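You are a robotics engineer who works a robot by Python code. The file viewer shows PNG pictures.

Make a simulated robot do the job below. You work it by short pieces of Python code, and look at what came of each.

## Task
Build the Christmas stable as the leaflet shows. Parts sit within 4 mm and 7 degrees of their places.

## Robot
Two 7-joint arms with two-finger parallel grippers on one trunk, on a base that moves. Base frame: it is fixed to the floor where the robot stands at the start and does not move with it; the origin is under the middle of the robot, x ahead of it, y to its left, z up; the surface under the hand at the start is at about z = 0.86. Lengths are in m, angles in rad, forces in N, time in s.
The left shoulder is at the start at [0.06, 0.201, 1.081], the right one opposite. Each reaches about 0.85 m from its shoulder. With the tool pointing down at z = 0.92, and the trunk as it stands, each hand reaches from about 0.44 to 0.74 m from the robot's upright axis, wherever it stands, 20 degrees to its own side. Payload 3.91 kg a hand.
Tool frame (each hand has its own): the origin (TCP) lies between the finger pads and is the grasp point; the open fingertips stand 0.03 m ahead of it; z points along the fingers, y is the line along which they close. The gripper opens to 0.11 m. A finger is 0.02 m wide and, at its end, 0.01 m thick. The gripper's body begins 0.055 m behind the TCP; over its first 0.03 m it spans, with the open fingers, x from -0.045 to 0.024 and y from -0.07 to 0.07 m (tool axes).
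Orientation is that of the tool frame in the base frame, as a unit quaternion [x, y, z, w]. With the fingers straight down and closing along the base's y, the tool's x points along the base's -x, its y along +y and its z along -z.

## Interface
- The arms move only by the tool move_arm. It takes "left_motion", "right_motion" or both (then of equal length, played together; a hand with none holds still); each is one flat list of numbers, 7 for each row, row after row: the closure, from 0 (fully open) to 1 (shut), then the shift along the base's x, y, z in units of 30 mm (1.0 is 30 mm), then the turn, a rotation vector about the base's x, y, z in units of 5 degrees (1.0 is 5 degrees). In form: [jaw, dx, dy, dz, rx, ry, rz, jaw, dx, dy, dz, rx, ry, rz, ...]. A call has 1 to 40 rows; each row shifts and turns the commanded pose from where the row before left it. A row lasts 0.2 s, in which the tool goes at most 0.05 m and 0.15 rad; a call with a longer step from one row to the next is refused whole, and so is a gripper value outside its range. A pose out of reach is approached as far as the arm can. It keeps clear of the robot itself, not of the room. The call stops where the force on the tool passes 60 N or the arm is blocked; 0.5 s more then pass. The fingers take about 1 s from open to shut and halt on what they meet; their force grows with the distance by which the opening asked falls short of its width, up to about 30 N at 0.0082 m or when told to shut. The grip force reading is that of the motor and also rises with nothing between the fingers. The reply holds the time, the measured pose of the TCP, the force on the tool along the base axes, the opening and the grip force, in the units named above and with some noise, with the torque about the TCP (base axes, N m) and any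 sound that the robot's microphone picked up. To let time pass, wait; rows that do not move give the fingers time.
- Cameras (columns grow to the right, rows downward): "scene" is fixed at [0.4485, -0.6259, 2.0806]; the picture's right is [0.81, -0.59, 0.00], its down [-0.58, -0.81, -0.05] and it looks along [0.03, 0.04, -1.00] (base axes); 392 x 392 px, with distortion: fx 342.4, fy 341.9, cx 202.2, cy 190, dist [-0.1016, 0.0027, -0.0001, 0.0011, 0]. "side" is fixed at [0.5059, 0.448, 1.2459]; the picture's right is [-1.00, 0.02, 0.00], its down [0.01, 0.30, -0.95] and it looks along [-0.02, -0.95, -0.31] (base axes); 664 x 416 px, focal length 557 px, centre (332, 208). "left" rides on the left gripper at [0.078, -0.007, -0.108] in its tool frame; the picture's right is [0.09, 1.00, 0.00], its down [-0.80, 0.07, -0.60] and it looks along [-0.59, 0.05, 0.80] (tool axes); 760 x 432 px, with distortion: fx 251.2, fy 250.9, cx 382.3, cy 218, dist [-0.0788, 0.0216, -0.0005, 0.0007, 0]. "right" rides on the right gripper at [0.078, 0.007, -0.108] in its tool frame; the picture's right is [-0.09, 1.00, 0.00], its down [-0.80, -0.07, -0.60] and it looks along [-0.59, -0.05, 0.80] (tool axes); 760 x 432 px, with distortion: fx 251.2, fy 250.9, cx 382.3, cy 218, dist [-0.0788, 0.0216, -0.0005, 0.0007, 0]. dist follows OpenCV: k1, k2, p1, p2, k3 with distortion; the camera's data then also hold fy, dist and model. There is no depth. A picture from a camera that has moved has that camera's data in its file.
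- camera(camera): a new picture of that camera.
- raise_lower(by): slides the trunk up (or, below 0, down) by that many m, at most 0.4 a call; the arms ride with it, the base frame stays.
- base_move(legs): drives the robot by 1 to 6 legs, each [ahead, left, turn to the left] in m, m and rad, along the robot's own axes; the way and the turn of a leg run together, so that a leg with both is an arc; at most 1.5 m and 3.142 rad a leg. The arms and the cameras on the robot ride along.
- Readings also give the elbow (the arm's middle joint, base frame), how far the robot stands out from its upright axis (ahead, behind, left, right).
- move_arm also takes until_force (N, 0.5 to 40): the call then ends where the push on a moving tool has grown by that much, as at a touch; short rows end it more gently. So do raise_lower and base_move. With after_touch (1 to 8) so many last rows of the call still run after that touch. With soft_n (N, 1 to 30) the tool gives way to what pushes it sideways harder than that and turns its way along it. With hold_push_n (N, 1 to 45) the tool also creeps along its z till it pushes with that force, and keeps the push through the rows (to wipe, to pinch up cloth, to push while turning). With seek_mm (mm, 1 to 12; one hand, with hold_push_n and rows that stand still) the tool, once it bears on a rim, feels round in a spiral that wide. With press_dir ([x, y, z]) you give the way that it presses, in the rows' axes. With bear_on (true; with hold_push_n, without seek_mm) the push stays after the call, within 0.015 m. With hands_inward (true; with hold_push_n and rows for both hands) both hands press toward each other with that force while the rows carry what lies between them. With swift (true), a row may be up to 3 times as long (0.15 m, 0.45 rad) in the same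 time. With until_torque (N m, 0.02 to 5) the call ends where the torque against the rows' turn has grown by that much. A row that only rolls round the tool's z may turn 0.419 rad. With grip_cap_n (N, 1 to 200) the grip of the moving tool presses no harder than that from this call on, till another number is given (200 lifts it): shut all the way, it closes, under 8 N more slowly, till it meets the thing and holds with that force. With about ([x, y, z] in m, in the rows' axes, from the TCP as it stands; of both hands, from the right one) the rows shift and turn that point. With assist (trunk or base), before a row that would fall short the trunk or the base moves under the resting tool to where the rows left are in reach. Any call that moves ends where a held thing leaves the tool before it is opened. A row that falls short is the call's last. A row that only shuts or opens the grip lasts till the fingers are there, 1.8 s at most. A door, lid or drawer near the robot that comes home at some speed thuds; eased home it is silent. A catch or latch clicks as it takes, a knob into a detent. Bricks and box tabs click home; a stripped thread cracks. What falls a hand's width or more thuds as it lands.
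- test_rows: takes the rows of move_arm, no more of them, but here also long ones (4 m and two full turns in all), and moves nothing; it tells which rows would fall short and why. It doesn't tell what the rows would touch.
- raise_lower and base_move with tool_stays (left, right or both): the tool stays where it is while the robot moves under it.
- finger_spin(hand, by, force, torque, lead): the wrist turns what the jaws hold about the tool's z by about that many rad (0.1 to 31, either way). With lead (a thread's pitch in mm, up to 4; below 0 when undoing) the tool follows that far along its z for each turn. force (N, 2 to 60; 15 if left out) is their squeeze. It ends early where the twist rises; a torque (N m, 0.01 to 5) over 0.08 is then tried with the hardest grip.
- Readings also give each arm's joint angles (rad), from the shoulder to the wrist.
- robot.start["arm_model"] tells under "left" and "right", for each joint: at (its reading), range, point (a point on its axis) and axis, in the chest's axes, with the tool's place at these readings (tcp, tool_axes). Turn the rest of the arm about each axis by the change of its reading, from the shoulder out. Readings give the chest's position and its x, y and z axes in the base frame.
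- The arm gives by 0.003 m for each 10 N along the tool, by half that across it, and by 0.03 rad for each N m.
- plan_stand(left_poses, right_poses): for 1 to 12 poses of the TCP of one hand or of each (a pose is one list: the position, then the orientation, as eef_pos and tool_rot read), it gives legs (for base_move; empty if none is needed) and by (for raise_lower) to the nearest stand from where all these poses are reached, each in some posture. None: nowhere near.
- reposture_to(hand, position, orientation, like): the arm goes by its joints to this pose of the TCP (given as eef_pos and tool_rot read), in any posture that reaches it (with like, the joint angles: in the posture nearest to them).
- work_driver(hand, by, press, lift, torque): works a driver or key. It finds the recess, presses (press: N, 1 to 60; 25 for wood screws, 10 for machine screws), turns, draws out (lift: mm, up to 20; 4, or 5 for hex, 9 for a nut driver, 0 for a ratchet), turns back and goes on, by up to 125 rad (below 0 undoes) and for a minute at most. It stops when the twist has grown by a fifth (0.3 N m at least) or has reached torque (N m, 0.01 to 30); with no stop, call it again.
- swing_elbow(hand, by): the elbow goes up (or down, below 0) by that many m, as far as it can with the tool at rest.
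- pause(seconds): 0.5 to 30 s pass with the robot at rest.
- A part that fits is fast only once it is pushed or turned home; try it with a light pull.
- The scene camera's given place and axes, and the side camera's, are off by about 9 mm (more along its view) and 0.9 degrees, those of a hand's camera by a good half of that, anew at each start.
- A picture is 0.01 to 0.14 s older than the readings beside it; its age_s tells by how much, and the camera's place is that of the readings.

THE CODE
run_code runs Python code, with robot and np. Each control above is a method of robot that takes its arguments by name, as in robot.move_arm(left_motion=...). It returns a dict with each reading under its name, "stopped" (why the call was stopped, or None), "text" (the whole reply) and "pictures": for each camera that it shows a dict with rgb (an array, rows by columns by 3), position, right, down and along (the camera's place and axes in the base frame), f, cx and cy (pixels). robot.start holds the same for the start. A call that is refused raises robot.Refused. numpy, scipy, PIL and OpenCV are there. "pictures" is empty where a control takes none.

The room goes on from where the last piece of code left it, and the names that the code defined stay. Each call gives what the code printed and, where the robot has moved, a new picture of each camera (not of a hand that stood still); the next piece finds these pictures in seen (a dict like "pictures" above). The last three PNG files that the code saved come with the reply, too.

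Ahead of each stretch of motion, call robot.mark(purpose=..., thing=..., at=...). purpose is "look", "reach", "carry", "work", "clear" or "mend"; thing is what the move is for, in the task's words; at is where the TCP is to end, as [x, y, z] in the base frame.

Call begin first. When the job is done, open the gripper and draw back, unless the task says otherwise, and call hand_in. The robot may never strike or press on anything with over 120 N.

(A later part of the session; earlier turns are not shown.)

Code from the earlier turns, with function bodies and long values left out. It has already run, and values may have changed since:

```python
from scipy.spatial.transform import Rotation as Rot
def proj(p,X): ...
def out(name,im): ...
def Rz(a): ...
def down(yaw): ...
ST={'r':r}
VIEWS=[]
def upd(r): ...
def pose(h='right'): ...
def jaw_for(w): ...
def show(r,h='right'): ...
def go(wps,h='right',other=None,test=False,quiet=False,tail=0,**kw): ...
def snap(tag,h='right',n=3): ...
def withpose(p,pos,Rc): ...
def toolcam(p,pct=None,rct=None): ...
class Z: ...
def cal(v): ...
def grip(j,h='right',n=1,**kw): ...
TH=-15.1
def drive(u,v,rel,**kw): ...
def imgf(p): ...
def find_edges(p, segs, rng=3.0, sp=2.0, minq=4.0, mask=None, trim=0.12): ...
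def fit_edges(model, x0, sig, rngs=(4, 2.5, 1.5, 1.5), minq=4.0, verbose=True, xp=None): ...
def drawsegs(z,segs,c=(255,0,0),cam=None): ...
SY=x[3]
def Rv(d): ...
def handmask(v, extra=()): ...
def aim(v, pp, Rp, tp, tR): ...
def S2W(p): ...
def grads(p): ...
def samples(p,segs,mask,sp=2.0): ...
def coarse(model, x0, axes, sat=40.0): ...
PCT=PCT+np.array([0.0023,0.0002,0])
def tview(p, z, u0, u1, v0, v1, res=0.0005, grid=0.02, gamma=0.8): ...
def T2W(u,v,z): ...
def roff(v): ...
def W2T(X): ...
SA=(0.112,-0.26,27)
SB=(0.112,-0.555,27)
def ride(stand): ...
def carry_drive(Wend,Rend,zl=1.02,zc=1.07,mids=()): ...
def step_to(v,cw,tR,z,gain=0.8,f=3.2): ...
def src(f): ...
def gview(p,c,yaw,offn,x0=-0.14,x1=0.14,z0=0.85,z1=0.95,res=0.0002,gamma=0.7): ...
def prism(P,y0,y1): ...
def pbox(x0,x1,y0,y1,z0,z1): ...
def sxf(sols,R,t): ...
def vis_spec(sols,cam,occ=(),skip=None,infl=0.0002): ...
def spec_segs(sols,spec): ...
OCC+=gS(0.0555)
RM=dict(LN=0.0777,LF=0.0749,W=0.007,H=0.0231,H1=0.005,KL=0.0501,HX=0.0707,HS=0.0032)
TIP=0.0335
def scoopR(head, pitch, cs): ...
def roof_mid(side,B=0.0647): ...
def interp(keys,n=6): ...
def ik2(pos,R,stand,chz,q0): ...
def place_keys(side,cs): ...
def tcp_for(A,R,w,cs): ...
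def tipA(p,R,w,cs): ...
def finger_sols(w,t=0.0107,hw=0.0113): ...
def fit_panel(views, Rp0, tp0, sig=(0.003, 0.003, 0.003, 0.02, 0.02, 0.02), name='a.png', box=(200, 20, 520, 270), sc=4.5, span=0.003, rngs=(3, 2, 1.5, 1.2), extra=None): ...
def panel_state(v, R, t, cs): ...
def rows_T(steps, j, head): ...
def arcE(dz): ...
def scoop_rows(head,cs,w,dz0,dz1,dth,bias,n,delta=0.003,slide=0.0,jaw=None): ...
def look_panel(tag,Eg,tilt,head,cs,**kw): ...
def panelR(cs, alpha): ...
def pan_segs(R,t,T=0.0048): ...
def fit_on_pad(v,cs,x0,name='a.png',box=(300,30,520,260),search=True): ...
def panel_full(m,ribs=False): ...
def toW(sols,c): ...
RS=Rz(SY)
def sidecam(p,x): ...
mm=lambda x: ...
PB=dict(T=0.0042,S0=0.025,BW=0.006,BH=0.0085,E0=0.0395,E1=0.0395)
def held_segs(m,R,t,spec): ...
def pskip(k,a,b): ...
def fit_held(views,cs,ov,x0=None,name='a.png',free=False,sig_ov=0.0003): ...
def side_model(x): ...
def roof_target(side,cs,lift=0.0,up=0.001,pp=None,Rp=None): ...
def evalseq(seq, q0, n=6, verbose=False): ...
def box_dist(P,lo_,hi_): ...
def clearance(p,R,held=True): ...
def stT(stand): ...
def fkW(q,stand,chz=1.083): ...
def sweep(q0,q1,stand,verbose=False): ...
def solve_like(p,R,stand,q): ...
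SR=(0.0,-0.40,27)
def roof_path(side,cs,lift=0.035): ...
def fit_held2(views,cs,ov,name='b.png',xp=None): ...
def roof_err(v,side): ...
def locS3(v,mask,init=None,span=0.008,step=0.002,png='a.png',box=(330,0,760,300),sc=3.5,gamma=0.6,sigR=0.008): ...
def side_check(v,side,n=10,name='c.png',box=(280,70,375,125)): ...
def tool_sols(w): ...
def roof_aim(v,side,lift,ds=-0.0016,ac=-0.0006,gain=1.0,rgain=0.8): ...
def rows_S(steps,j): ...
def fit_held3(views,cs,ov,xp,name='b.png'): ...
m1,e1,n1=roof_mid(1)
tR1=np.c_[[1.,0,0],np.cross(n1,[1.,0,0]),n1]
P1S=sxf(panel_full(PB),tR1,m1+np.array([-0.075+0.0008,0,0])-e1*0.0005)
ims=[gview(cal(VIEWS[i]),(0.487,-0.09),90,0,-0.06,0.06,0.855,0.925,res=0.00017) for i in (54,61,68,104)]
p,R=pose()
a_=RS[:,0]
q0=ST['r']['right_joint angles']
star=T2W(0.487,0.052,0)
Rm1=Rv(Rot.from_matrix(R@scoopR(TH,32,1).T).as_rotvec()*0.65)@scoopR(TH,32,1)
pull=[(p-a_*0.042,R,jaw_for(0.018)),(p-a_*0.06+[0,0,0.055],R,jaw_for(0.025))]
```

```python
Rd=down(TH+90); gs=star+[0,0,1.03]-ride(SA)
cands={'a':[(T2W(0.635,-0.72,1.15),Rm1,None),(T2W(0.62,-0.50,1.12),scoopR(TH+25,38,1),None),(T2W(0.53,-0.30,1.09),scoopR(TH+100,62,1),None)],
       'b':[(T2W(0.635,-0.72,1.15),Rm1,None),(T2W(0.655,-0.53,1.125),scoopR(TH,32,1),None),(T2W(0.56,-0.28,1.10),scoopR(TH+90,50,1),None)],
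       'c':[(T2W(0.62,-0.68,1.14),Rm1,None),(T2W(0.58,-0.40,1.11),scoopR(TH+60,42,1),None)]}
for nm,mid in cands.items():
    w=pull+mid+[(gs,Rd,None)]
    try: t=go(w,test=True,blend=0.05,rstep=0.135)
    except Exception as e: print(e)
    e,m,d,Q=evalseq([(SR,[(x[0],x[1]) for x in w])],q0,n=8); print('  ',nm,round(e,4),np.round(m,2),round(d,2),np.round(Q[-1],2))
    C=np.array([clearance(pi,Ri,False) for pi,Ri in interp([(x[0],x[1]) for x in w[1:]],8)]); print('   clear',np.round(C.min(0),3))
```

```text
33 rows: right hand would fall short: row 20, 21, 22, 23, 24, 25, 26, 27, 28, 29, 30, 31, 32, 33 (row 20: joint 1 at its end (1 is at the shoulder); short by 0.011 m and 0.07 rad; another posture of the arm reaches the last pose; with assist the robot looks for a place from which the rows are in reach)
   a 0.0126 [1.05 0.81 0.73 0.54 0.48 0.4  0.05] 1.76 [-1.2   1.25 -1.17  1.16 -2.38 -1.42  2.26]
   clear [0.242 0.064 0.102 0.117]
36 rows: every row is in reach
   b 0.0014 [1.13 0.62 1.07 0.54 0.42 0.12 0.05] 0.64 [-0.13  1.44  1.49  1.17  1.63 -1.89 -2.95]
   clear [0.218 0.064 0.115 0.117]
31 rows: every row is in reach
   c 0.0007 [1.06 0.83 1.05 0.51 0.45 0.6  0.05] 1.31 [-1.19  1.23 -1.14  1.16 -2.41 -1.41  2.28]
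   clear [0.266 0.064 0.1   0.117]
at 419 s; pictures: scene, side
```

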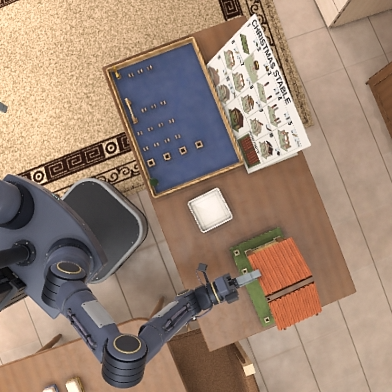

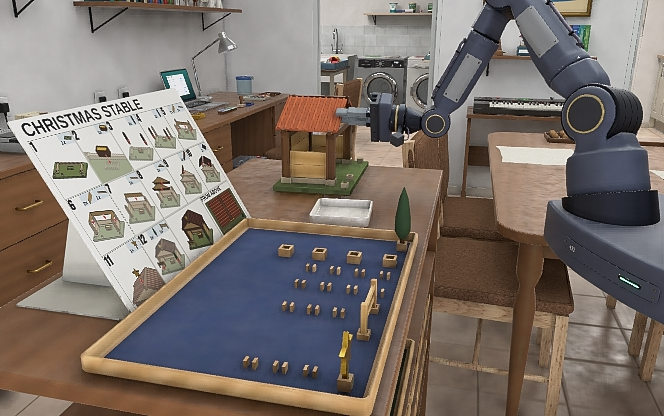

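```python
import warnings
def sweep2(q0,q1,stand,verbose=False):
    C=[];P=[]
    for a in np.linspace(0,1,21):
        p,R=fkW(np.array(q0)+(np.array(q1)-q0)*a,stand); C.append(clearance(p,R,False)); P.append(p)
        if verbose and round(a*20)%2==0: print('  %.1f'%a,np.round(W2T(p),3),'dir',np.round(Rz(TH).T@R[:,2],2),'x',np.round(Rz(TH).T@R[:,0],2),np.round(C[-1],3))
    P=np.array(P); d=P[-1]-P[0]; t=np.clip((P-P[0])@d/(d@d),0,1); dev=np.linalg.norm(P-P[0]-t[:,None]*d,axis=1).max()
    return np.round(np.min(C,0),3),round(dev,3),round(min(P[0,2],P[-1,2])-P[:,2].min(),3)
for ps in (p-a_*0.06+[0,0,0.055]+RS[:,1]*0.03, p-a_*0.06+[0,0,0.07]+RS[:,1]*0.10):
  qa,e=solve_like(ps,R,SR,q0); print('start',np.round(qa,2),e)
  for yaw,like in ((TH+90,[-0.5,0.9,-0.1,1.1,0,1.1,0]),(TH-90,[-0.5,0.9,-0.1,1.1,0,1.1,2.7])):
    for z in (1.03,1.07):
        gs=star+[0,0,z]-ride(SA); qb,e=solve_like(gs,down(yaw),SR,like); print(yaw,z,np.round(qb,2),round(e,4),sweep2(qa,qb,SR,verbose=(z==1.03 and yaw>0)))
```

```text
start [ 1.12  0.23  0.09  2.18 -0.7  -1.14  1.2 ] 1.934648186947795e-06
  0.0 [ 0.597 -0.714  1.091] dir [1.   0.04 0.03] x [-0.02  0.88 -0.47] [0.348 0.075 0.26  0.135]
  0.1 [ 0.644 -0.665  1.061] dir [ 0.98  0.13 -0.13] x [-0.18  0.8  -0.57] [0.27  0.06  0.227 0.117]
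  0.2 [ 0.679 -0.602  1.035] dir [ 0.93  0.22 -0.28] x [-0.36  0.67 -0.65] [0.193 0.032 0.19  0.105]
  0.3 [ 0.7   -0.529  1.014] dir [ 0.85  0.31 -0.43] x [-0.53  0.5  -0.69] [0.129 0.071 0.151 0.1  ]
  0.4 [ 0.703 -0.449  0.999] dir [ 0.74  0.37 -0.57] x [-0.67  0.27 -0.69] [0.11  0.156 0.108 0.1  ]
  0.5 [ 0.688 -0.368  0.99 ] dir [ 0.6   0.41 -0.69] x [-0.75  0.   -0.66] [0.121 0.238 0.066 0.087]
  0.6 [ 0.654 -0.29   0.987] dir [ 0.45  0.41 -0.79] x [-0.76 -0.28 -0.58] [0.153 0.328 0.045 0.081]
  0.7 [ 0.603 -0.219  0.991] dir [ 0.3   0.37 -0.88] x [-0.69 -0.56 -0.47] [0.202 0.424 0.061 0.082]
  0.8 [ 0.537 -0.159  0.999] dir [ 0.17  0.28 -0.94] x [-0.52 -0.79 -0.33] [0.255 0.519 0.11  0.088]
  0.9 [ 0.459 -0.114  1.013] dir [ 0.06  0.16 -0.99] x [-0.28 -0.94 -0.17] [0.325 0.594 0.168 0.1  ]
  1.0 [ 0.373 -0.085  1.03 ] dir [-0.  0. -1.] x [-0. -1. -0.] [0.41  0.672 0.234 0.117]
74.9 1.03 [-0.7   0.94 -0.02  1.16 -0.26  1.27 -0.3 ] 0.0 (array([0.11 , 0.032, 0.045, 0.081]), np.float64(0.215), np.float64(0.043))
74.9 1.07 [-0.72  0.91 -0.02  1.09 -0.25  1.38 -0.31] 0.0 (array([0.109, 0.032, 0.065, 0.101]), np.float64(0.222), np.float64(0.065))
-105.1 1.03 [-0.94  0.99 -0.49  1.16  0.13  1.26  2.61] 0.0 (array([0.095, 0.045, 0.056, 0.058]), np.float64(0.221), np.float64(0.065))
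-105.1 1.07 [-0.95  0.96 -0.49  1.09  0.11  1.37  2.62] 0.0 (array([0.095, 0.04 , 0.069, 0.076]), np.float64(0.228), np.float64(0.088))
start [ 0.98  0.17  0.18  2.3  -0.45 -1.11  1.01] 8.945037081330268e-06
  0.0 [ 0.594 -0.644  1.106] dir [1.   0.04 0.03] x [-0.02  0.88 -0.47] [0.311 0.123 0.197 0.15 ]
  0.1 [ 0.633 -0.591  1.077] dir [ 0.98  0.17 -0.13] x [-0.21  0.8  -0.56] [0.239 0.092 0.162 0.134]
  0.2 [ 0.659 -0.527  1.053] dir [ 0.91  0.29 -0.28] x [-0.41  0.67 -0.62] [0.18  0.096 0.125 0.122]
  0.3 [ 0.67  -0.457  1.032] dir [ 0.81  0.39 -0.43] x [-0.58  0.47 -0.66] [0.155 0.155 0.088 0.116]
  0.4 [ 0.666 -0.385  1.016] dir [ 0.68  0.47 -0.56] x [-0.71  0.23 -0.67] [0.153 0.227 0.054 0.117]
  0.5 [ 0.646 -0.315  1.005] dir [ 0.53  0.5  -0.69] x [-0.77 -0.04 -0.63] [0.167 0.299 0.035 0.103]
  0.6 [ 0.612 -0.249  1.   ] dir [ 0.38  0.48 -0.79] x [-0.76 -0.33 -0.56] [0.198 0.376 0.046 0.094]
  0.7 [ 0.565 -0.192  1.   ] dir [ 0.24  0.42 -0.88] x [-0.66 -0.6  -0.46] [0.232 0.46  0.077 0.091]
  0.8 [ 0.508 -0.144  1.005] dir [ 0.12  0.31 -0.94] x [-0.49 -0.81 -0.33] [0.278 0.539 0.121 0.094]
  0.9 [ 0.443 -0.109  1.015] dir [ 0.04  0.17 -0.99] x [-0.26 -0.95 -0.17] [0.338 0.603 0.175 0.103]
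  1.0 [ 0.373 -0.085  1.03 ] dir [-0.  0. -1.] x [-0. -1. -0.] [0.41  0.672 0.234 0.117]
74.9 1.03 [-0.7   0.94 -0.02  1.16 -0.26  1.27 -0.3 ] 0.0 (array([0.151, 0.086, 0.035, 0.091]), np.float64(0.181), np.float64(0.031))
74.9 1.07 [-0.72  0.91 -0.02  1.09 -0.25  1.38 -0.31] 0.0 (array([0.15 , 0.085, 0.052, 0.113]), np.float64(0.189), np.float64(0.051))
-105.1 1.03 [-0.94  0.99 -0.49  1.16  0.13  1.26  2.61] 0.0 (array([0.131, 0.083, 0.045, 0.067]), np.float64(0.192), np.float64(0.056))
-105.1 1.07 [-0.95  0.96 -0.49  1.09  0.11  1.37  2.62] 0.0 (array([0.13 , 0.081, 0.057, 0.087]), np.float64(0.199), np.float64(0.077))
at 419 s; pictures: none, as the robot has not moved
```

```python
for db,dz,zg in [(0.10,0.115,1.06),(0.12,0.13,1.06),(0.10,0.13,1.07),(0.14,0.13,1.07),(0.12,0.15,1.07)]:
    ps=p-a_*0.055+[0,0,dz]+RS[:,1]*db
    qa,e=solve_like(ps,R,SR,q0)
    gs=star+[0,0,zg]-ride(SA); qb,e=solve_like(gs,down(TH+90),SR,[-0.5,0.9,-0.1,1.1,0,1.1,0]); print(db,dz,zg,np.round(qa,2),np.round(qb,2),sweep2(qa,qb,SR))
```

```text
0.1 0.115 1.06 [ 0.96  0.03  0.21  2.26 -0.44 -0.94  1.08] [-0.72  0.92 -0.02  1.11 -0.26  1.35 -0.31] (array([0.169, 0.113, 0.081, 0.132]), np.float64(0.179), np.float64(0.018))
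0.12 0.13 1.06 [ 0.92 -0.01  0.25  2.27 -0.34 -0.89  1.03] [-0.72  0.92 -0.02  1.11 -0.26  1.35 -0.31] (array([0.187, 0.137, 0.093, 0.139]), np.float64(0.168), np.float64(0.01))
0.1 0.13 1.07 [ 0.96 -0.01  0.22  2.25 -0.44 -0.89  1.11] [-0.72  0.91 -0.02  1.09 -0.25  1.38 -0.31] (array([0.175, 0.124, 0.097, 0.145]), np.float64(0.179), np.float64(0.015))
0.14 0.13 1.07 [ 0.88 -0.01  0.3   2.29 -0.24 -0.9   0.94] [-0.72  0.91 -0.02  1.09 -0.25  1.38 -0.31] (array([0.199, 0.153, 0.098, 0.147]), np.float64(0.16), np.float64(0.012))
0.12 0.15 1.07 [ 0.92 -0.07  0.27  2.25 -0.35 -0.82  1.06] [-0.72  0.91 -0.02  1.09 -0.25  1.38 -0.31] (array([0.195, 0.152, 0.113, 0.152]), np.float64(0.167), np.float64(0.006))
at 419 s; pictures: none, as the robot has not moved
```

```python
p,R=pose(); ps=p-a_*0.055+[0,0,0.13]+RS[:,1]*0.12
w=[(p-a_*0.045,R,jaw_for(0.018)),(ps,R,jaw_for(0.028))]
t=go(w,test=True,blend=0.012,step=0.03)
robot.mark(purpose='clear',thing='left roof panel',at=[float(x) for x in ps])
r=grip(jaw_for(0.018))
r=go(w,blend=0.012,step=0.03); print(np.round(r['right_joint angles'],2))
v=snap('roof done')
gs=star+[0,0,1.06]-ride(SA); qa=r['right_joint angles']; qb,e=solve_like(gs,down(TH+90),SR,[-0.5,0.9,-0.1,1.1,0,1.1,0]); print(np.round(qb,2),sweep2(qa,qb,SR))
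```

```text
10 rows: every row is in reach
right t 419.4 stop None pos [ 0.4403 -0.8887  1.036 ] yaw -103.41 tilt [-42.06 -81.76] F [-0.39, 0.37, 0.55] T [-0.03, 0.01, -0.01] w 0.0179 g 0.1
   >> right joints allow a turn about the tool's z of: [4.887, -6.109]
right t 422.3 stop None pos [ 0.4139 -0.7572  1.1651] yaw -103.24 tilt [-41.71 -82.7 ] F [0.6, 0.2, -0.8] T [0.01, 0.02, -0.02] w 0.0288 g 0.0
   >> right joints allow a turn about the tool's z of: [1.92, -4.014]
[ 0.93  0.02  0.32  2.28 -0.29 -0.91  0.96]
view 124 roof done cam in tool [ 0.0774  0.0067 -0.1064]
[-0.72  0.92 -0.02  1.11 -0.26  1.35 -0.31] (array([0.19 , 0.142, 0.089, 0.137]), np.float64(0.162), np.float64(0.012))
at 422 s; pictures: scene, right, side
```

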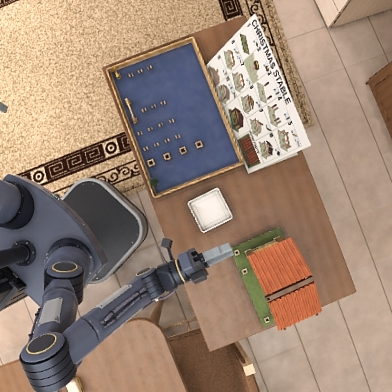

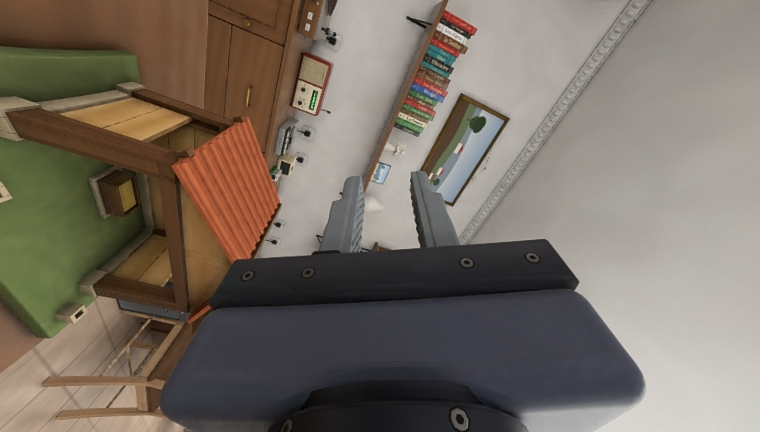

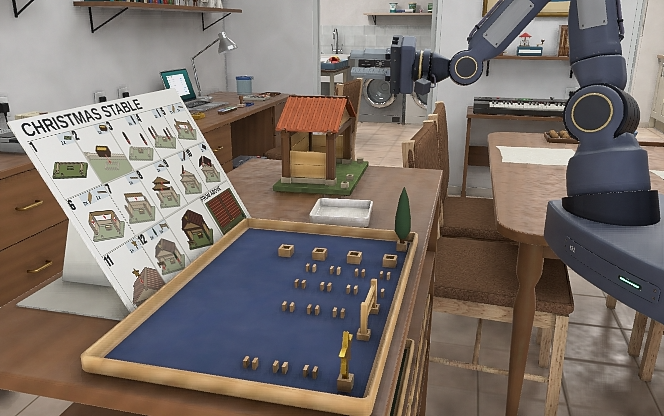

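```python
robot.mark(purpose='reach',thing='star',at=[float(x) for x in star+[0,0,0.934]])
r=upd(robot.reposture_to(hand='right',position=[float(x) for x in gs],orientation=[float(x) for x in Rot.from_matrix(down(TH+90)).as_quat()],like=[float(x) for x in qb])); show(r); print(np.round(r['right_joint angles'],2))
```

```text
right t 426.4 stop None pos [ 0.338  -0.1798  1.0604] yaw 74.73 tilt [ 0.12 -0.34] F [0.1, -0.2, 0.0] T [0.01, 0.03, 0.0] w 0.0277 g 0.1
[-0.71  0.96 -0.01  1.07 -0.26  1.36 -0.3 ]
at 426 s; pictures: scene, right, side
```

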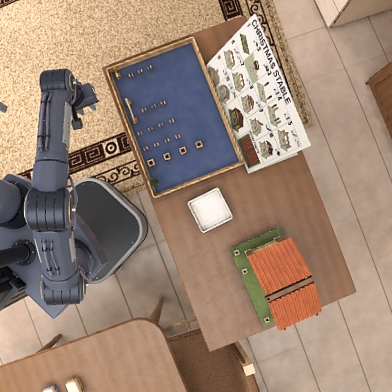

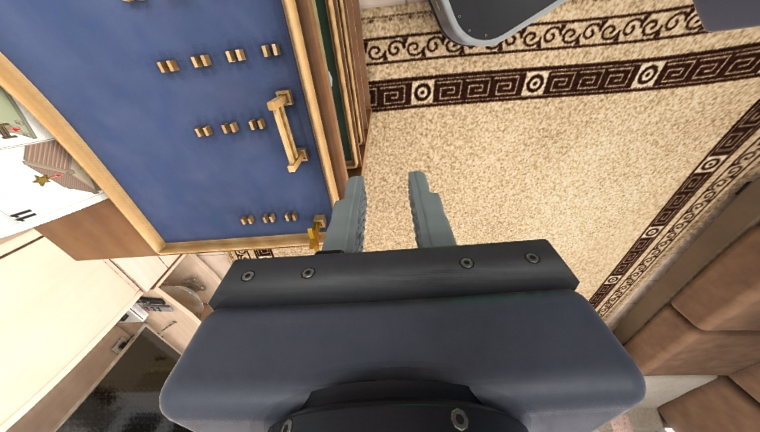

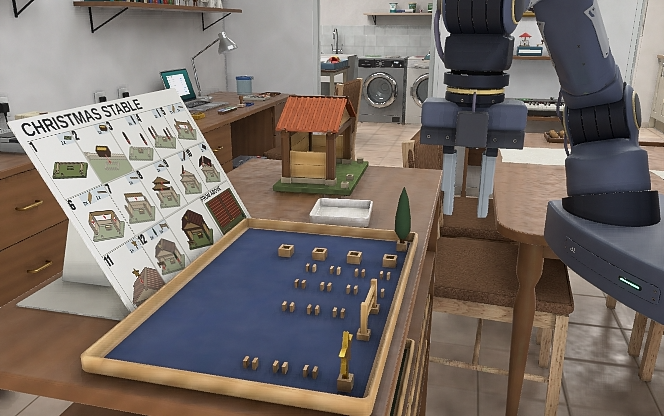

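```python
va=snap('before star')
r=drive(*SA)
v=snap('above star')
def star_sols(m):
    # origin: centre of the star; x in its plane, y its normal, z up
    Ro,Ri,T,Ls,Ws=m['Ro'],m['Ri'],m['T'],m['L'],m['W']
    O=[(Ro*np.sin(np.radians(72*k)),Ro*np.cos(np.radians(72*k))) for k in range(5)]
    I=[(Ri*np.sin(np.radians(72*k+36)),Ri*np.cos(np.radians(72*k+36))) for k in range(5)]
    S=[prism([I[k-1],O[k],I[k],(0,0)],-T/2,T/2) for k in range(5)]
    return S+[pbox(-Ws/2,Ws/2,-Ws/2,Ws/2,-Ls,-Ri*0.9)]
def star_skip(k,a,b):
    if k<5: return (a%4==3 or b%4==3)
    return a%4>=2 and b%4>=2
STM=dict(Ro=0.023,Ri=0.0105,T=0.005,L=0.047,W=0.005)
def holder(ho=0.008,hi_=0.0032,z=0.0147):
    return [pbox(-ho,-hi_,-ho,ho,0,z),pbox(hi_,ho,-ho,ho,0,z),pbox(-hi_,hi_,-ho,-hi_,0,z),pbox(-hi_,hi_,hi_,ho,0,z)]
Rs0=Rz(TH+90); c0=T2W(0.487,0.052,0.9085)
ims=[]
for q in (VIEWS[47],VIEWS[48],VIEWS[68],v):
    c=cal(q); so=sxf(star_sols(STM),Rs0,c0); u=proj(c,c0-[0,0,0.01]).astype(int)
    ims.append(drawsegs(Z(c,(u[0]-45,u[1]-45,u[0]+45,u[1]+45),7,gamma=0.8),spec_segs(so,vis_spec(so,c['position'],skip=star_skip)),(0,255,255)).im)
out('a.png',np.vstack([np.hstack(ims[:2]),np.hstack(ims[2:])]))
```

```text
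view 125 before star cam in tool [ 0.0782  0.0063 -0.1073]
right t 428.2 stop None pos [ 0.4853 -0.075   1.0584] yaw 75.05 tilt [0.09 0.07] F [0.7, -0.4, -0.6] T [-0.02, 0.02, -0.02] w 0.0277 g 0.0
base [0.0433, -0.2823, 0.198] uv [ 0.1153 -0.2613] rel 26.4 chest [0.0453, -0.2969, 1.0856] 11.666151276600418 [0.539, 0.287, 0.4, 0.315]
view 126 above star cam in tool [ 0.0796  0.0062 -0.1081]
at 428 s; pictures: scene, right, left, side, a.png
```

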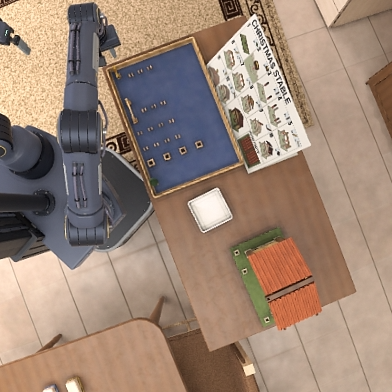

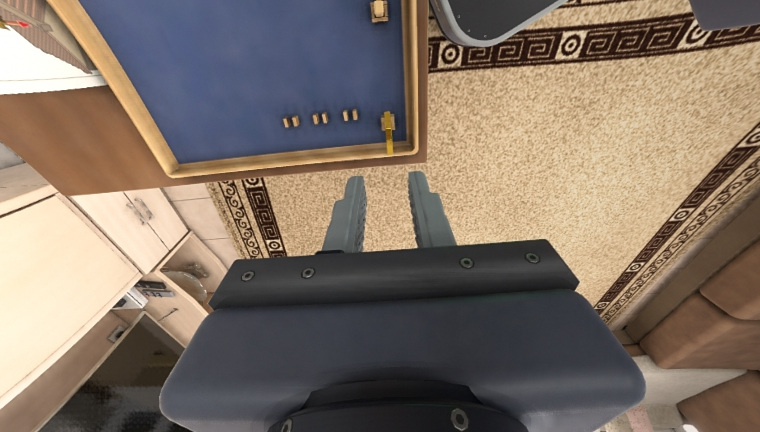

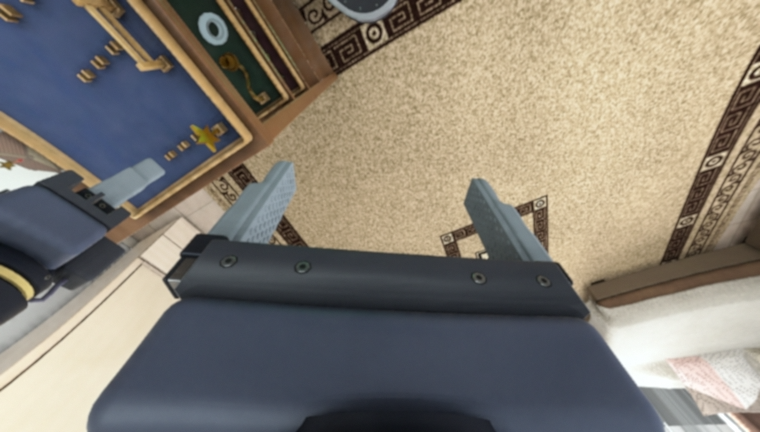

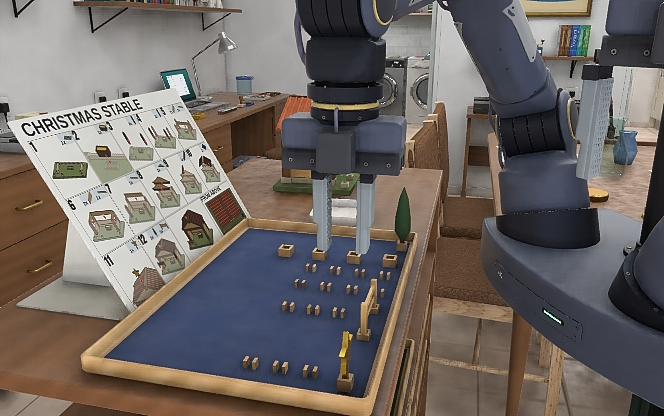

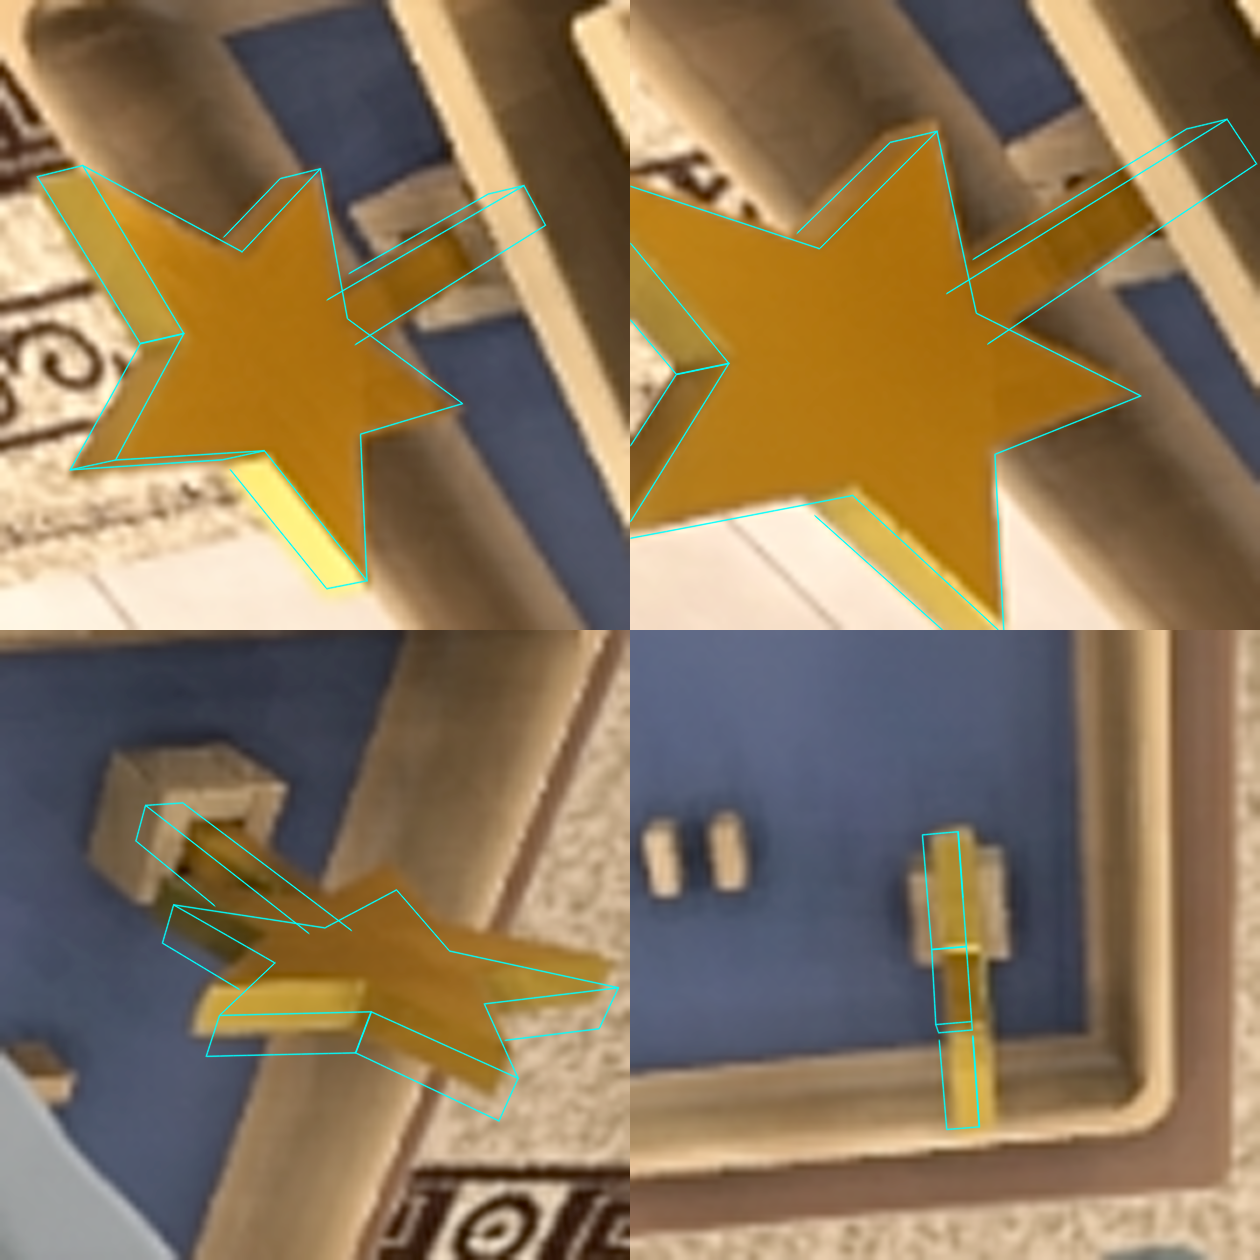

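```python
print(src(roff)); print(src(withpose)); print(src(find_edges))
def offcam(c,x):
    # shift (3) and turn (3) of a camera, base axes
    Rr=Rv(x[3:6]); q=dict(c); q['position']=np.array(c['position'])+x[:3]
    for k in ('right','down','along'): q[k]=Rr@np.array(c[k])
    return q
vs=[cal(VIEWS[i]) for i in (47,48,68,126)]
for q in vs: imgf(q); grads(q)
def stm(x): m=dict(STM); m.update(Ro=x[0],Ri=x[1],T=x[2],W=x[3],L=0.031); return m
def sso(x): return sxf(star_sols(stm(x)),Rs0@Rv(x[7:10]),c0+Rs0@x[4:7])
x0=np.r_[0.0225,0.010,0.005,0.005,0,0.001,0,0,0,0,np.zeros(24)]
specs=[vis_spec(sso(x0),q['position'],skip=star_skip) for q in vs]
mm=lambda x:[(offcam(q,x[10+6*i:16+6*i]),spec_segs(sso(x),specs[i]),None) for i,q in enumerate(vs)]
x=x0.copy()
for i in range(4):
    mi=lambda y:[mm(y)[i]]; ax=[np.r_[np.zeros(10+6*i),vs[i][k],np.zeros(21-6*i)] for k in('right','down')]
    x=coarse(mi,x,[(a,np.arange(-0.003,0.0031,0.0005)) for a in ax])
x,sd=fit_edges(mm,x,np.r_[0.002,0.002,0.001,0.001,[0.003]*3,[0.04]*3,np.tile([0.0008]*3+[0.003]*3,4)],rngs=(2,1.5,1.2),minq=3,xp=x0)
print(np.round(x[:7]*1000,2),np.round(np.degrees(x[7:10]),2)); print(np.round(sd[:7]*1000,2),np.round(np.degrees(sd[7:10]),2)); print(np.round(x[10:].reshape(4,6)*1000,1))
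ims=[]
for c,sg,_ in mm(x):
    u=proj(c,c0-[0,0,0.004]).astype(int); ims.append(drawsegs(Z(c,(u[0]-45,u[1]-45,u[0]+45,u[1]+45),7,gamma=0.8),sg,(0,255,255)).im)
out('a.png',np.vstack([np.hstack(ims[:2]),np.hstack(ims[2:])])); xst=x.copy()
print(W2T(c0+Rs0@x[4:7]))
```

```text
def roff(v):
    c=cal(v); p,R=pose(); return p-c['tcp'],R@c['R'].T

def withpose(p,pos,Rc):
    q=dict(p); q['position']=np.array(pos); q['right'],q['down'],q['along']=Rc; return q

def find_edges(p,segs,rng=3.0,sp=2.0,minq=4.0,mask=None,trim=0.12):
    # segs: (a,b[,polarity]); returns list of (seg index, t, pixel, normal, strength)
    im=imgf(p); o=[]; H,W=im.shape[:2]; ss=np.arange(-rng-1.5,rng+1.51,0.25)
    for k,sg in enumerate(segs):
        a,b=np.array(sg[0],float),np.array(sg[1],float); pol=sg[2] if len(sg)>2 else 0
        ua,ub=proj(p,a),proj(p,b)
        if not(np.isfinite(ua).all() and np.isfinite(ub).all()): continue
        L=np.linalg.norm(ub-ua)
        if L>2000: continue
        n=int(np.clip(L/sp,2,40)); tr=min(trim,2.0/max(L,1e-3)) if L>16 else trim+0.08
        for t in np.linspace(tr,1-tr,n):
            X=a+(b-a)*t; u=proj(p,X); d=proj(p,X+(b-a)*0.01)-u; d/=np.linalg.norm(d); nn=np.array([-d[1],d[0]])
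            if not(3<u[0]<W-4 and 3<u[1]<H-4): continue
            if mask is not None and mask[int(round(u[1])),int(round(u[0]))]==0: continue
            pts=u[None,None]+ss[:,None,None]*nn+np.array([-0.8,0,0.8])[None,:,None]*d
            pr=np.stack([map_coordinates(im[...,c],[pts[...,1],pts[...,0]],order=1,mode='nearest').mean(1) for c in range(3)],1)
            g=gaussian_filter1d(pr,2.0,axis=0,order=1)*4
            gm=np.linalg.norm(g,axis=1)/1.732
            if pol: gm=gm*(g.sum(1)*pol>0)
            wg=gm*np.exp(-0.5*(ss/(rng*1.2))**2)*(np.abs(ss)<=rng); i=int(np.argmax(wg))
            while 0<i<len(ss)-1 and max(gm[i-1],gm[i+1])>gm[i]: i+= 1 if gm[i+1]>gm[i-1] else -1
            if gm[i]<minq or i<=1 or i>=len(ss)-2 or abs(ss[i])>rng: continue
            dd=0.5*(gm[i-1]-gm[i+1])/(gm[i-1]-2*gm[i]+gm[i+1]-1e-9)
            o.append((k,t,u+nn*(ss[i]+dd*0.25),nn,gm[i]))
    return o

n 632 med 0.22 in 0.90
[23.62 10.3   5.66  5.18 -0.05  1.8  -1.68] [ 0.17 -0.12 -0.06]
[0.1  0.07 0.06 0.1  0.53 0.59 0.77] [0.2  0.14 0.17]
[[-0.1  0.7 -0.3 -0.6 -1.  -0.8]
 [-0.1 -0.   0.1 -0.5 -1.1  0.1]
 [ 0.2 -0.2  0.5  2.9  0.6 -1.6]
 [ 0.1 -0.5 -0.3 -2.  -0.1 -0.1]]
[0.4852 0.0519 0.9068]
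at 428 s; pictures: a.png
```

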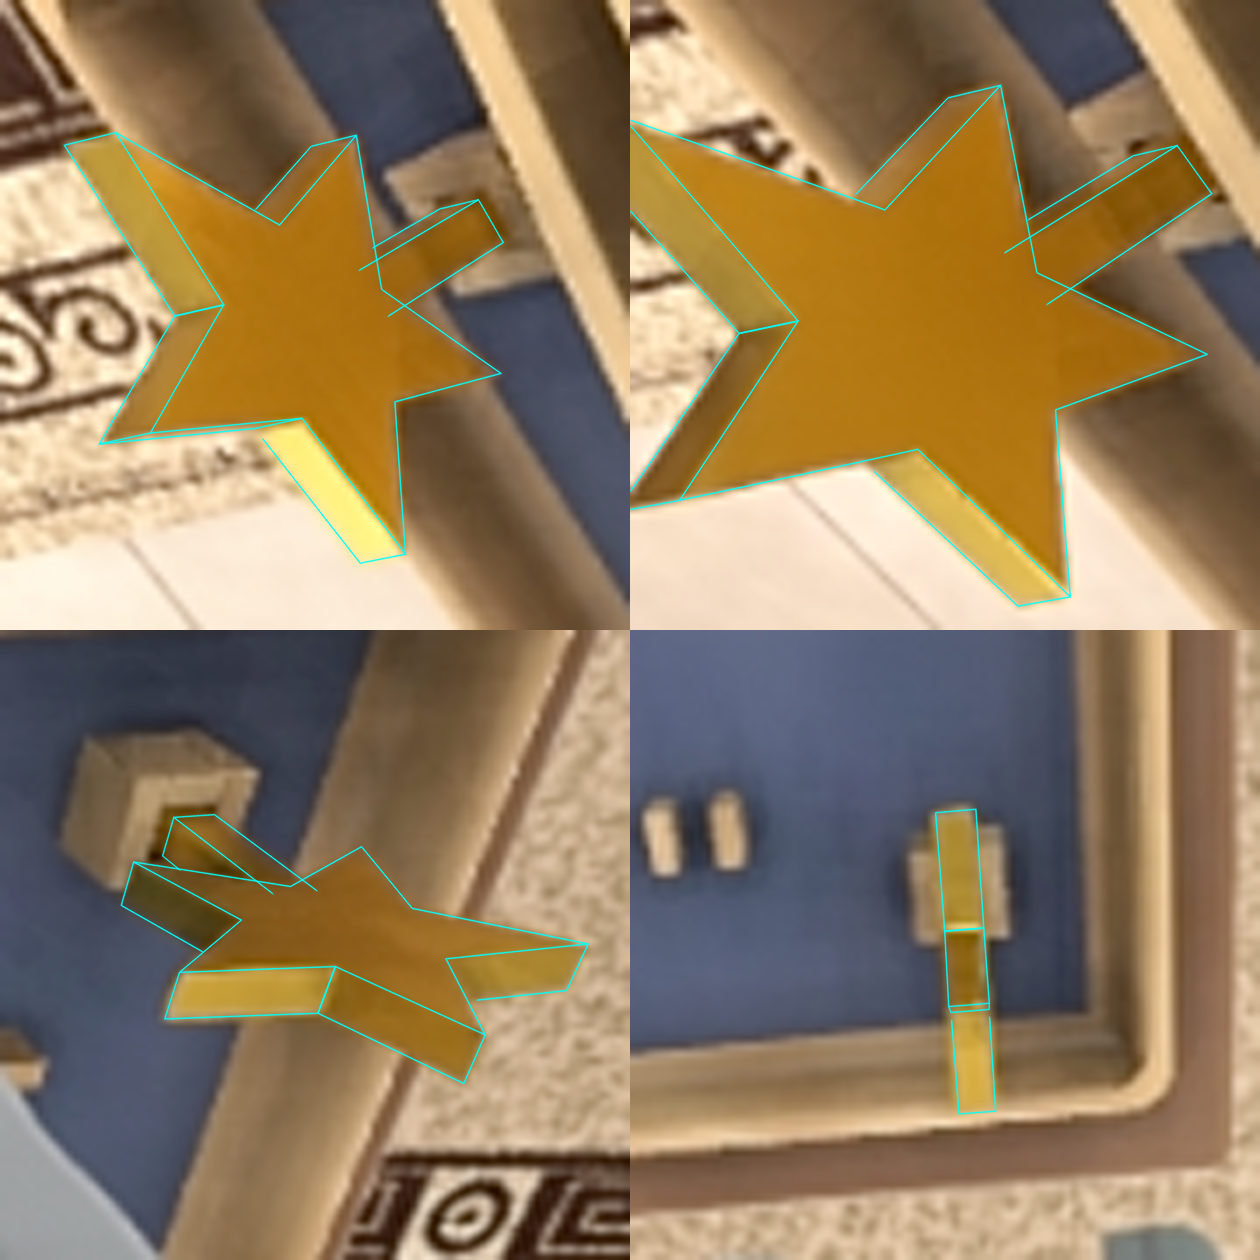

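```python
STM.update(Ro=0.0236,Ri=0.0103,T=0.0056,W=0.0052,L=0.0455)
cs_=c0+Rs0@xst[4:7]; Rs_=Rs0@Rv(xst[7:10])
Rg=down(TH+90)@Rv([0,np.radians(-12),0]); gst=cs_-Rg[:,2]*(TIP-0.010)
print(W2T(gst))
q0=ST['r']['right_joint angles']
Rpl=down(SY+90)@Rv([0,np.radians(-12),0])
for dz in (0.025,0,-0.014):
    W=S2W(np.array([-0.0709,0.0001,0.1846+0.0455+dz]))-Rpl[:,2]*(TIP-0.010)
    for stand in (SB,(0.112,-0.60,27),(0.112,-0.62,27)):
        q,e=solve_like(W,Rpl,stand,[0.3,0.5,0,1.2,0,1.3,-1.2]); print(dz,stand,np.round(W,3),np.round(q,2),round(e,4))
hv=gst-Rg[:,2]*0.042
t=go([(hv,Rg,jaw_for(0.026))],test=True)
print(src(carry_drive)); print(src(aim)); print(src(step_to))
```

```text
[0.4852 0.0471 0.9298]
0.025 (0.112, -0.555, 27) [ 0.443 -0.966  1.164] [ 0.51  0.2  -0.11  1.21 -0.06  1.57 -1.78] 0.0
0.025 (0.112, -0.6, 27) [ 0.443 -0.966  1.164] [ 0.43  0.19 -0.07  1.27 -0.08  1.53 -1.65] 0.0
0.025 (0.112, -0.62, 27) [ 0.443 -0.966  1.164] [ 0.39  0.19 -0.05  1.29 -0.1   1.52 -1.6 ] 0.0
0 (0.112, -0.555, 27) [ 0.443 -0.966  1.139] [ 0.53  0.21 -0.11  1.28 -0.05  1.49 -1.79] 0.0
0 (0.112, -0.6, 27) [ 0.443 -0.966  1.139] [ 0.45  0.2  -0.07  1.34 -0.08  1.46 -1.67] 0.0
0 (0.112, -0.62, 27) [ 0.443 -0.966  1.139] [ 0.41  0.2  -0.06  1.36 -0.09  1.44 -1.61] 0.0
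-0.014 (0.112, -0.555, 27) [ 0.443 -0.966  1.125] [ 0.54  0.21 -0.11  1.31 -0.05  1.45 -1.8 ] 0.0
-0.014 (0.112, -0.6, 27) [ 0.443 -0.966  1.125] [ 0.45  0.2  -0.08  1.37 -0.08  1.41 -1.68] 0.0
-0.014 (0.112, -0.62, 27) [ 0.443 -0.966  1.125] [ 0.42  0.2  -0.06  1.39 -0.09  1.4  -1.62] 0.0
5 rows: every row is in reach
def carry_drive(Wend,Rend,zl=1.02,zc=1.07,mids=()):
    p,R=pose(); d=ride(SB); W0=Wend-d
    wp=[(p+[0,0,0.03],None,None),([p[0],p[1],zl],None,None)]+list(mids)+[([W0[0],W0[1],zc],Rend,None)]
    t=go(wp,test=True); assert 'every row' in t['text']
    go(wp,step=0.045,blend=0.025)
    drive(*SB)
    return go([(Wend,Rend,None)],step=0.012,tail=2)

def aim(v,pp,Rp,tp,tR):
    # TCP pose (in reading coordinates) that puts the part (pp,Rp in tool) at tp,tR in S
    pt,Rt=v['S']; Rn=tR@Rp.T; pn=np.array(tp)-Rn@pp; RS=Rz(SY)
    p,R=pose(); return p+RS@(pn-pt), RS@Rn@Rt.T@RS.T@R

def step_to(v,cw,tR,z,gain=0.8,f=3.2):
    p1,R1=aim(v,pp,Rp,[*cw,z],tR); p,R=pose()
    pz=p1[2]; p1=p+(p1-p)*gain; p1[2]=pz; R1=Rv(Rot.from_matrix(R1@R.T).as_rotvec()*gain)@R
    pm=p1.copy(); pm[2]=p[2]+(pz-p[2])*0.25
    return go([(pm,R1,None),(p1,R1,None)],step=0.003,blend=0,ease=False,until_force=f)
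at 428 s; pictures: scene, side
```

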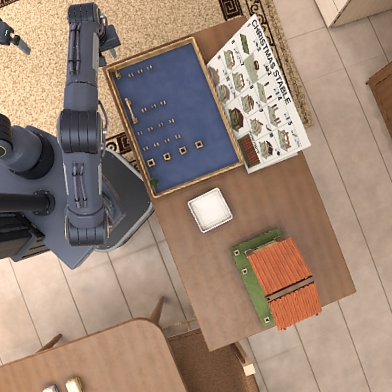

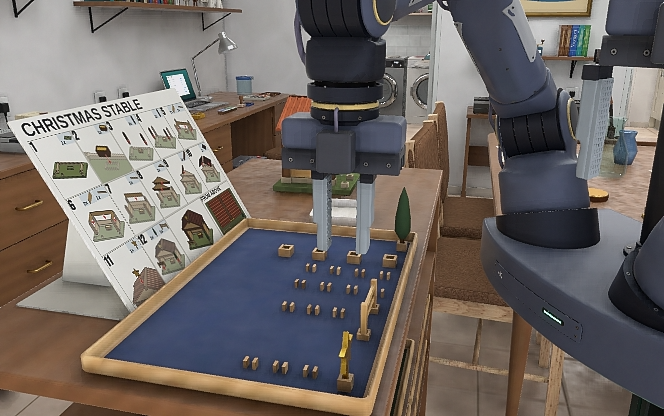

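```python
robot.mark(purpose='reach',thing='star',at=[float(x) for x in gst])
r=go([(gst-Rg[:,2]*0.06,Rg,jaw_for(0.026)),(gst-Rg[:,2]*0.018,Rg,jaw_for(0.026))],step=0.025)
v=snap('at star',n=5)
def fit_star(views,R0_,t0_,sig,m=STM,Lfit=False,name='a.png',box=None,span=0.002,stem=0.031,occ=()):
    for q in views: imgf(q); grads(q)
    msk=handmask(views[0])
    def so(x):
        mm_=dict(m); mm_['L']=(m['L']+x[6]) if Lfit else stem
        return sxf(star_sols(mm_),R0_@Rv(x[3:6]),t0_+R0_@x[:3])
    sk=star_skip if Lfit else (lambda k,a,b: star_skip(k,a,b) or (k==5 and a%4<2 and b%4<2))
    sp=vis_spec(so(np.zeros(7)),PCT,skip=sk,occ=occ)
    mm=lambda x:[(toolcam(q),spec_segs(so(x),sp),msk) for q in views]
    x=np.zeros(7)
    if span: g=np.arange(-span,span+1e-6,0.0005); x=coarse(mm,x,[(0,g),(1,g)])
    x,sd=fit_edges(mm,x,sig,rngs=(2,1.5,1.2),minq=3,xp=np.zeros(7))
    R=R0_@Rv(x[3:6]); t=t0_+R0_@x[:3]
    print('star corr',np.round(x[:3]*1000,2),np.round(np.degrees(x[3:6]),2),'dL %.2f'%(x[6]*1000),'sd',np.round(sd[:3]*1000,2),np.round(np.degrees(sd[3:6]),2),round(sd[6]*1000,2)); print(' in tool',np.round(t*1000,2))
    u=proj(toolcam(views[-1]),t).astype(int); box=box or (u[0]-40,u[1]-75,u[0]+40,u[1]+45)
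    drawsegs(Z(toolcam(views[-1]),box,9,gamma=0.8),mm(x)[-1][1],(0,255,255)).save(name)
    return R,t,x
c=cal(v)
Rq,tq,x=fit_star([v],c['R'].T@Rs_,c['R'].T@(cs_-c['tcp']),[0.0015,0.0015,0.001,0.004,0.004,0.005,1e-4])
print(W2T(c['tcp']+c['R']@tq))
```

```text
right t 430.7 stop None pos [ 0.4775 -0.0859  0.9488] yaw 74.80 tilt [11.69 -3.2 ] F [-0.2, 0.1, -0.1] T [0.02, -0.03, 0.02] w 0.0257 g 0.0
   >> right joints allow a turn about the tool's z of: [4.189, -3.142]
view 127 at star cam in tool [ 0.0772  0.0069 -0.1084]
n 108 med 0.28 in 0.80
star corr [2.02 0.09 0.82] [-0.15 -0.05 -0.01] dL 0.00 sd [0.51 0.06 0.58] [0.16 0.2  0.19] 0.1
 in tool [-3.18 -1.53 43.1 ]
[0.4851 0.054  0.9076]
at 431 s; pictures: scene, right, side, a.png
```

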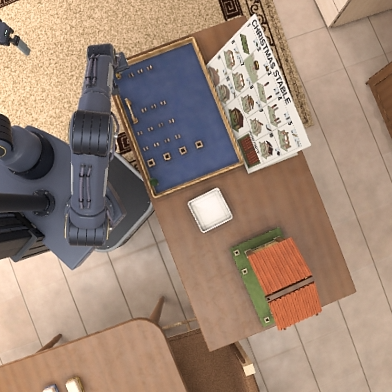

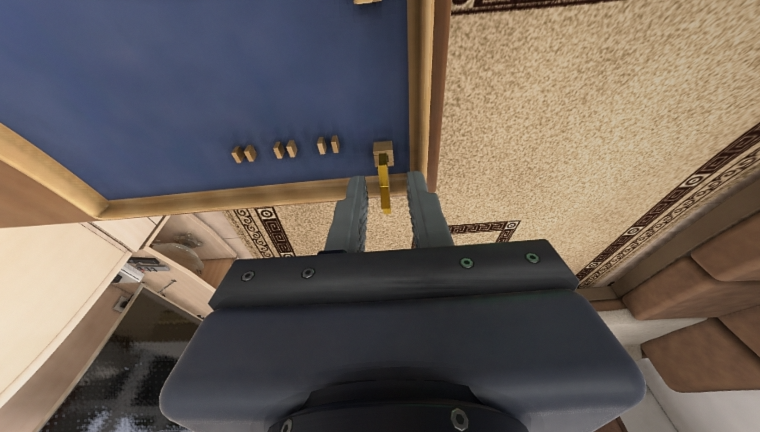

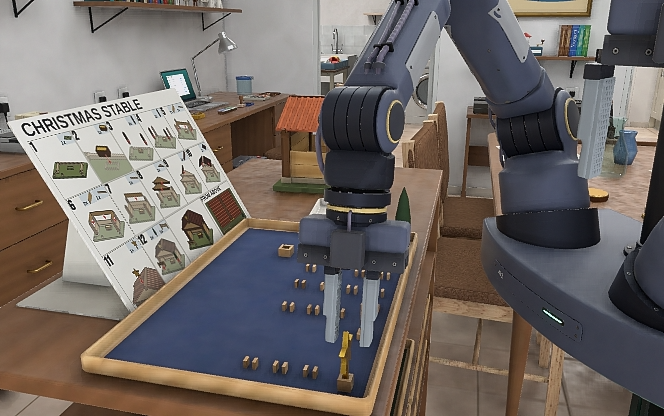

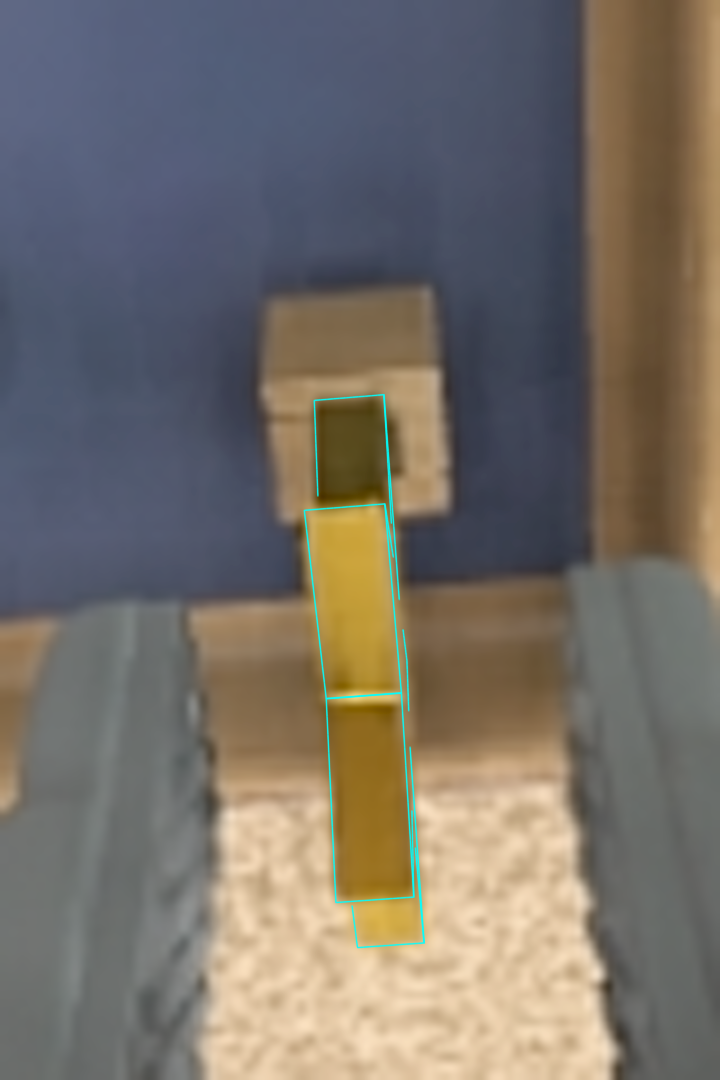

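```python
p,R=pose(); d=R@(tq-np.array([-0.001,0,0.0235]))
Rn=R@Rq@(Rg.T@Rs_).T   # keep the planned attitude to the star
print(np.degrees(Rot.from_matrix(Rn@R.T).as_rotvec()))
r=go([(p+R@np.array([tq[0]+0.001,tq[1],0.008]),None,jaw_for(0.02)),(p+d,None,jaw_for(0.014))],step=0.008,blend=0.003,tail=1)
v=snap('star between',n=5)
Rq2,tq2,x=fit_star([v],Rq,tq-R.T@(pose()[0]-p),[0.001,0.001,0.001,0.004,0.004,0.005,1e-4])
```

```text
[-0.0943 -0.0269  0.1043]
right t 432.8 stop None pos [ 0.48   -0.0802  0.9311] yaw 74.80 tilt [11.69 -3.2 ] F [-0.7, 0.5, -0.2] T [0.01, 0.01, -0.03] w 0.014 g 0.0
   >> right joints allow a turn about the tool's z of: [4.189, -3.142]
view 128 star between cam in tool [ 0.0773  0.0058 -0.1057]
n 101 med 0.24 in 0.93
star corr [0.13 0.12 1.42] [-0.13 -0.09 -0.11] dL 0.00 sd [0.4  0.05 0.42] [0.16 0.19 0.19] 0.1
 in tool [-1.3  -0.5  23.14]
at 433 s; pictures: scene, right, side, a.png
```

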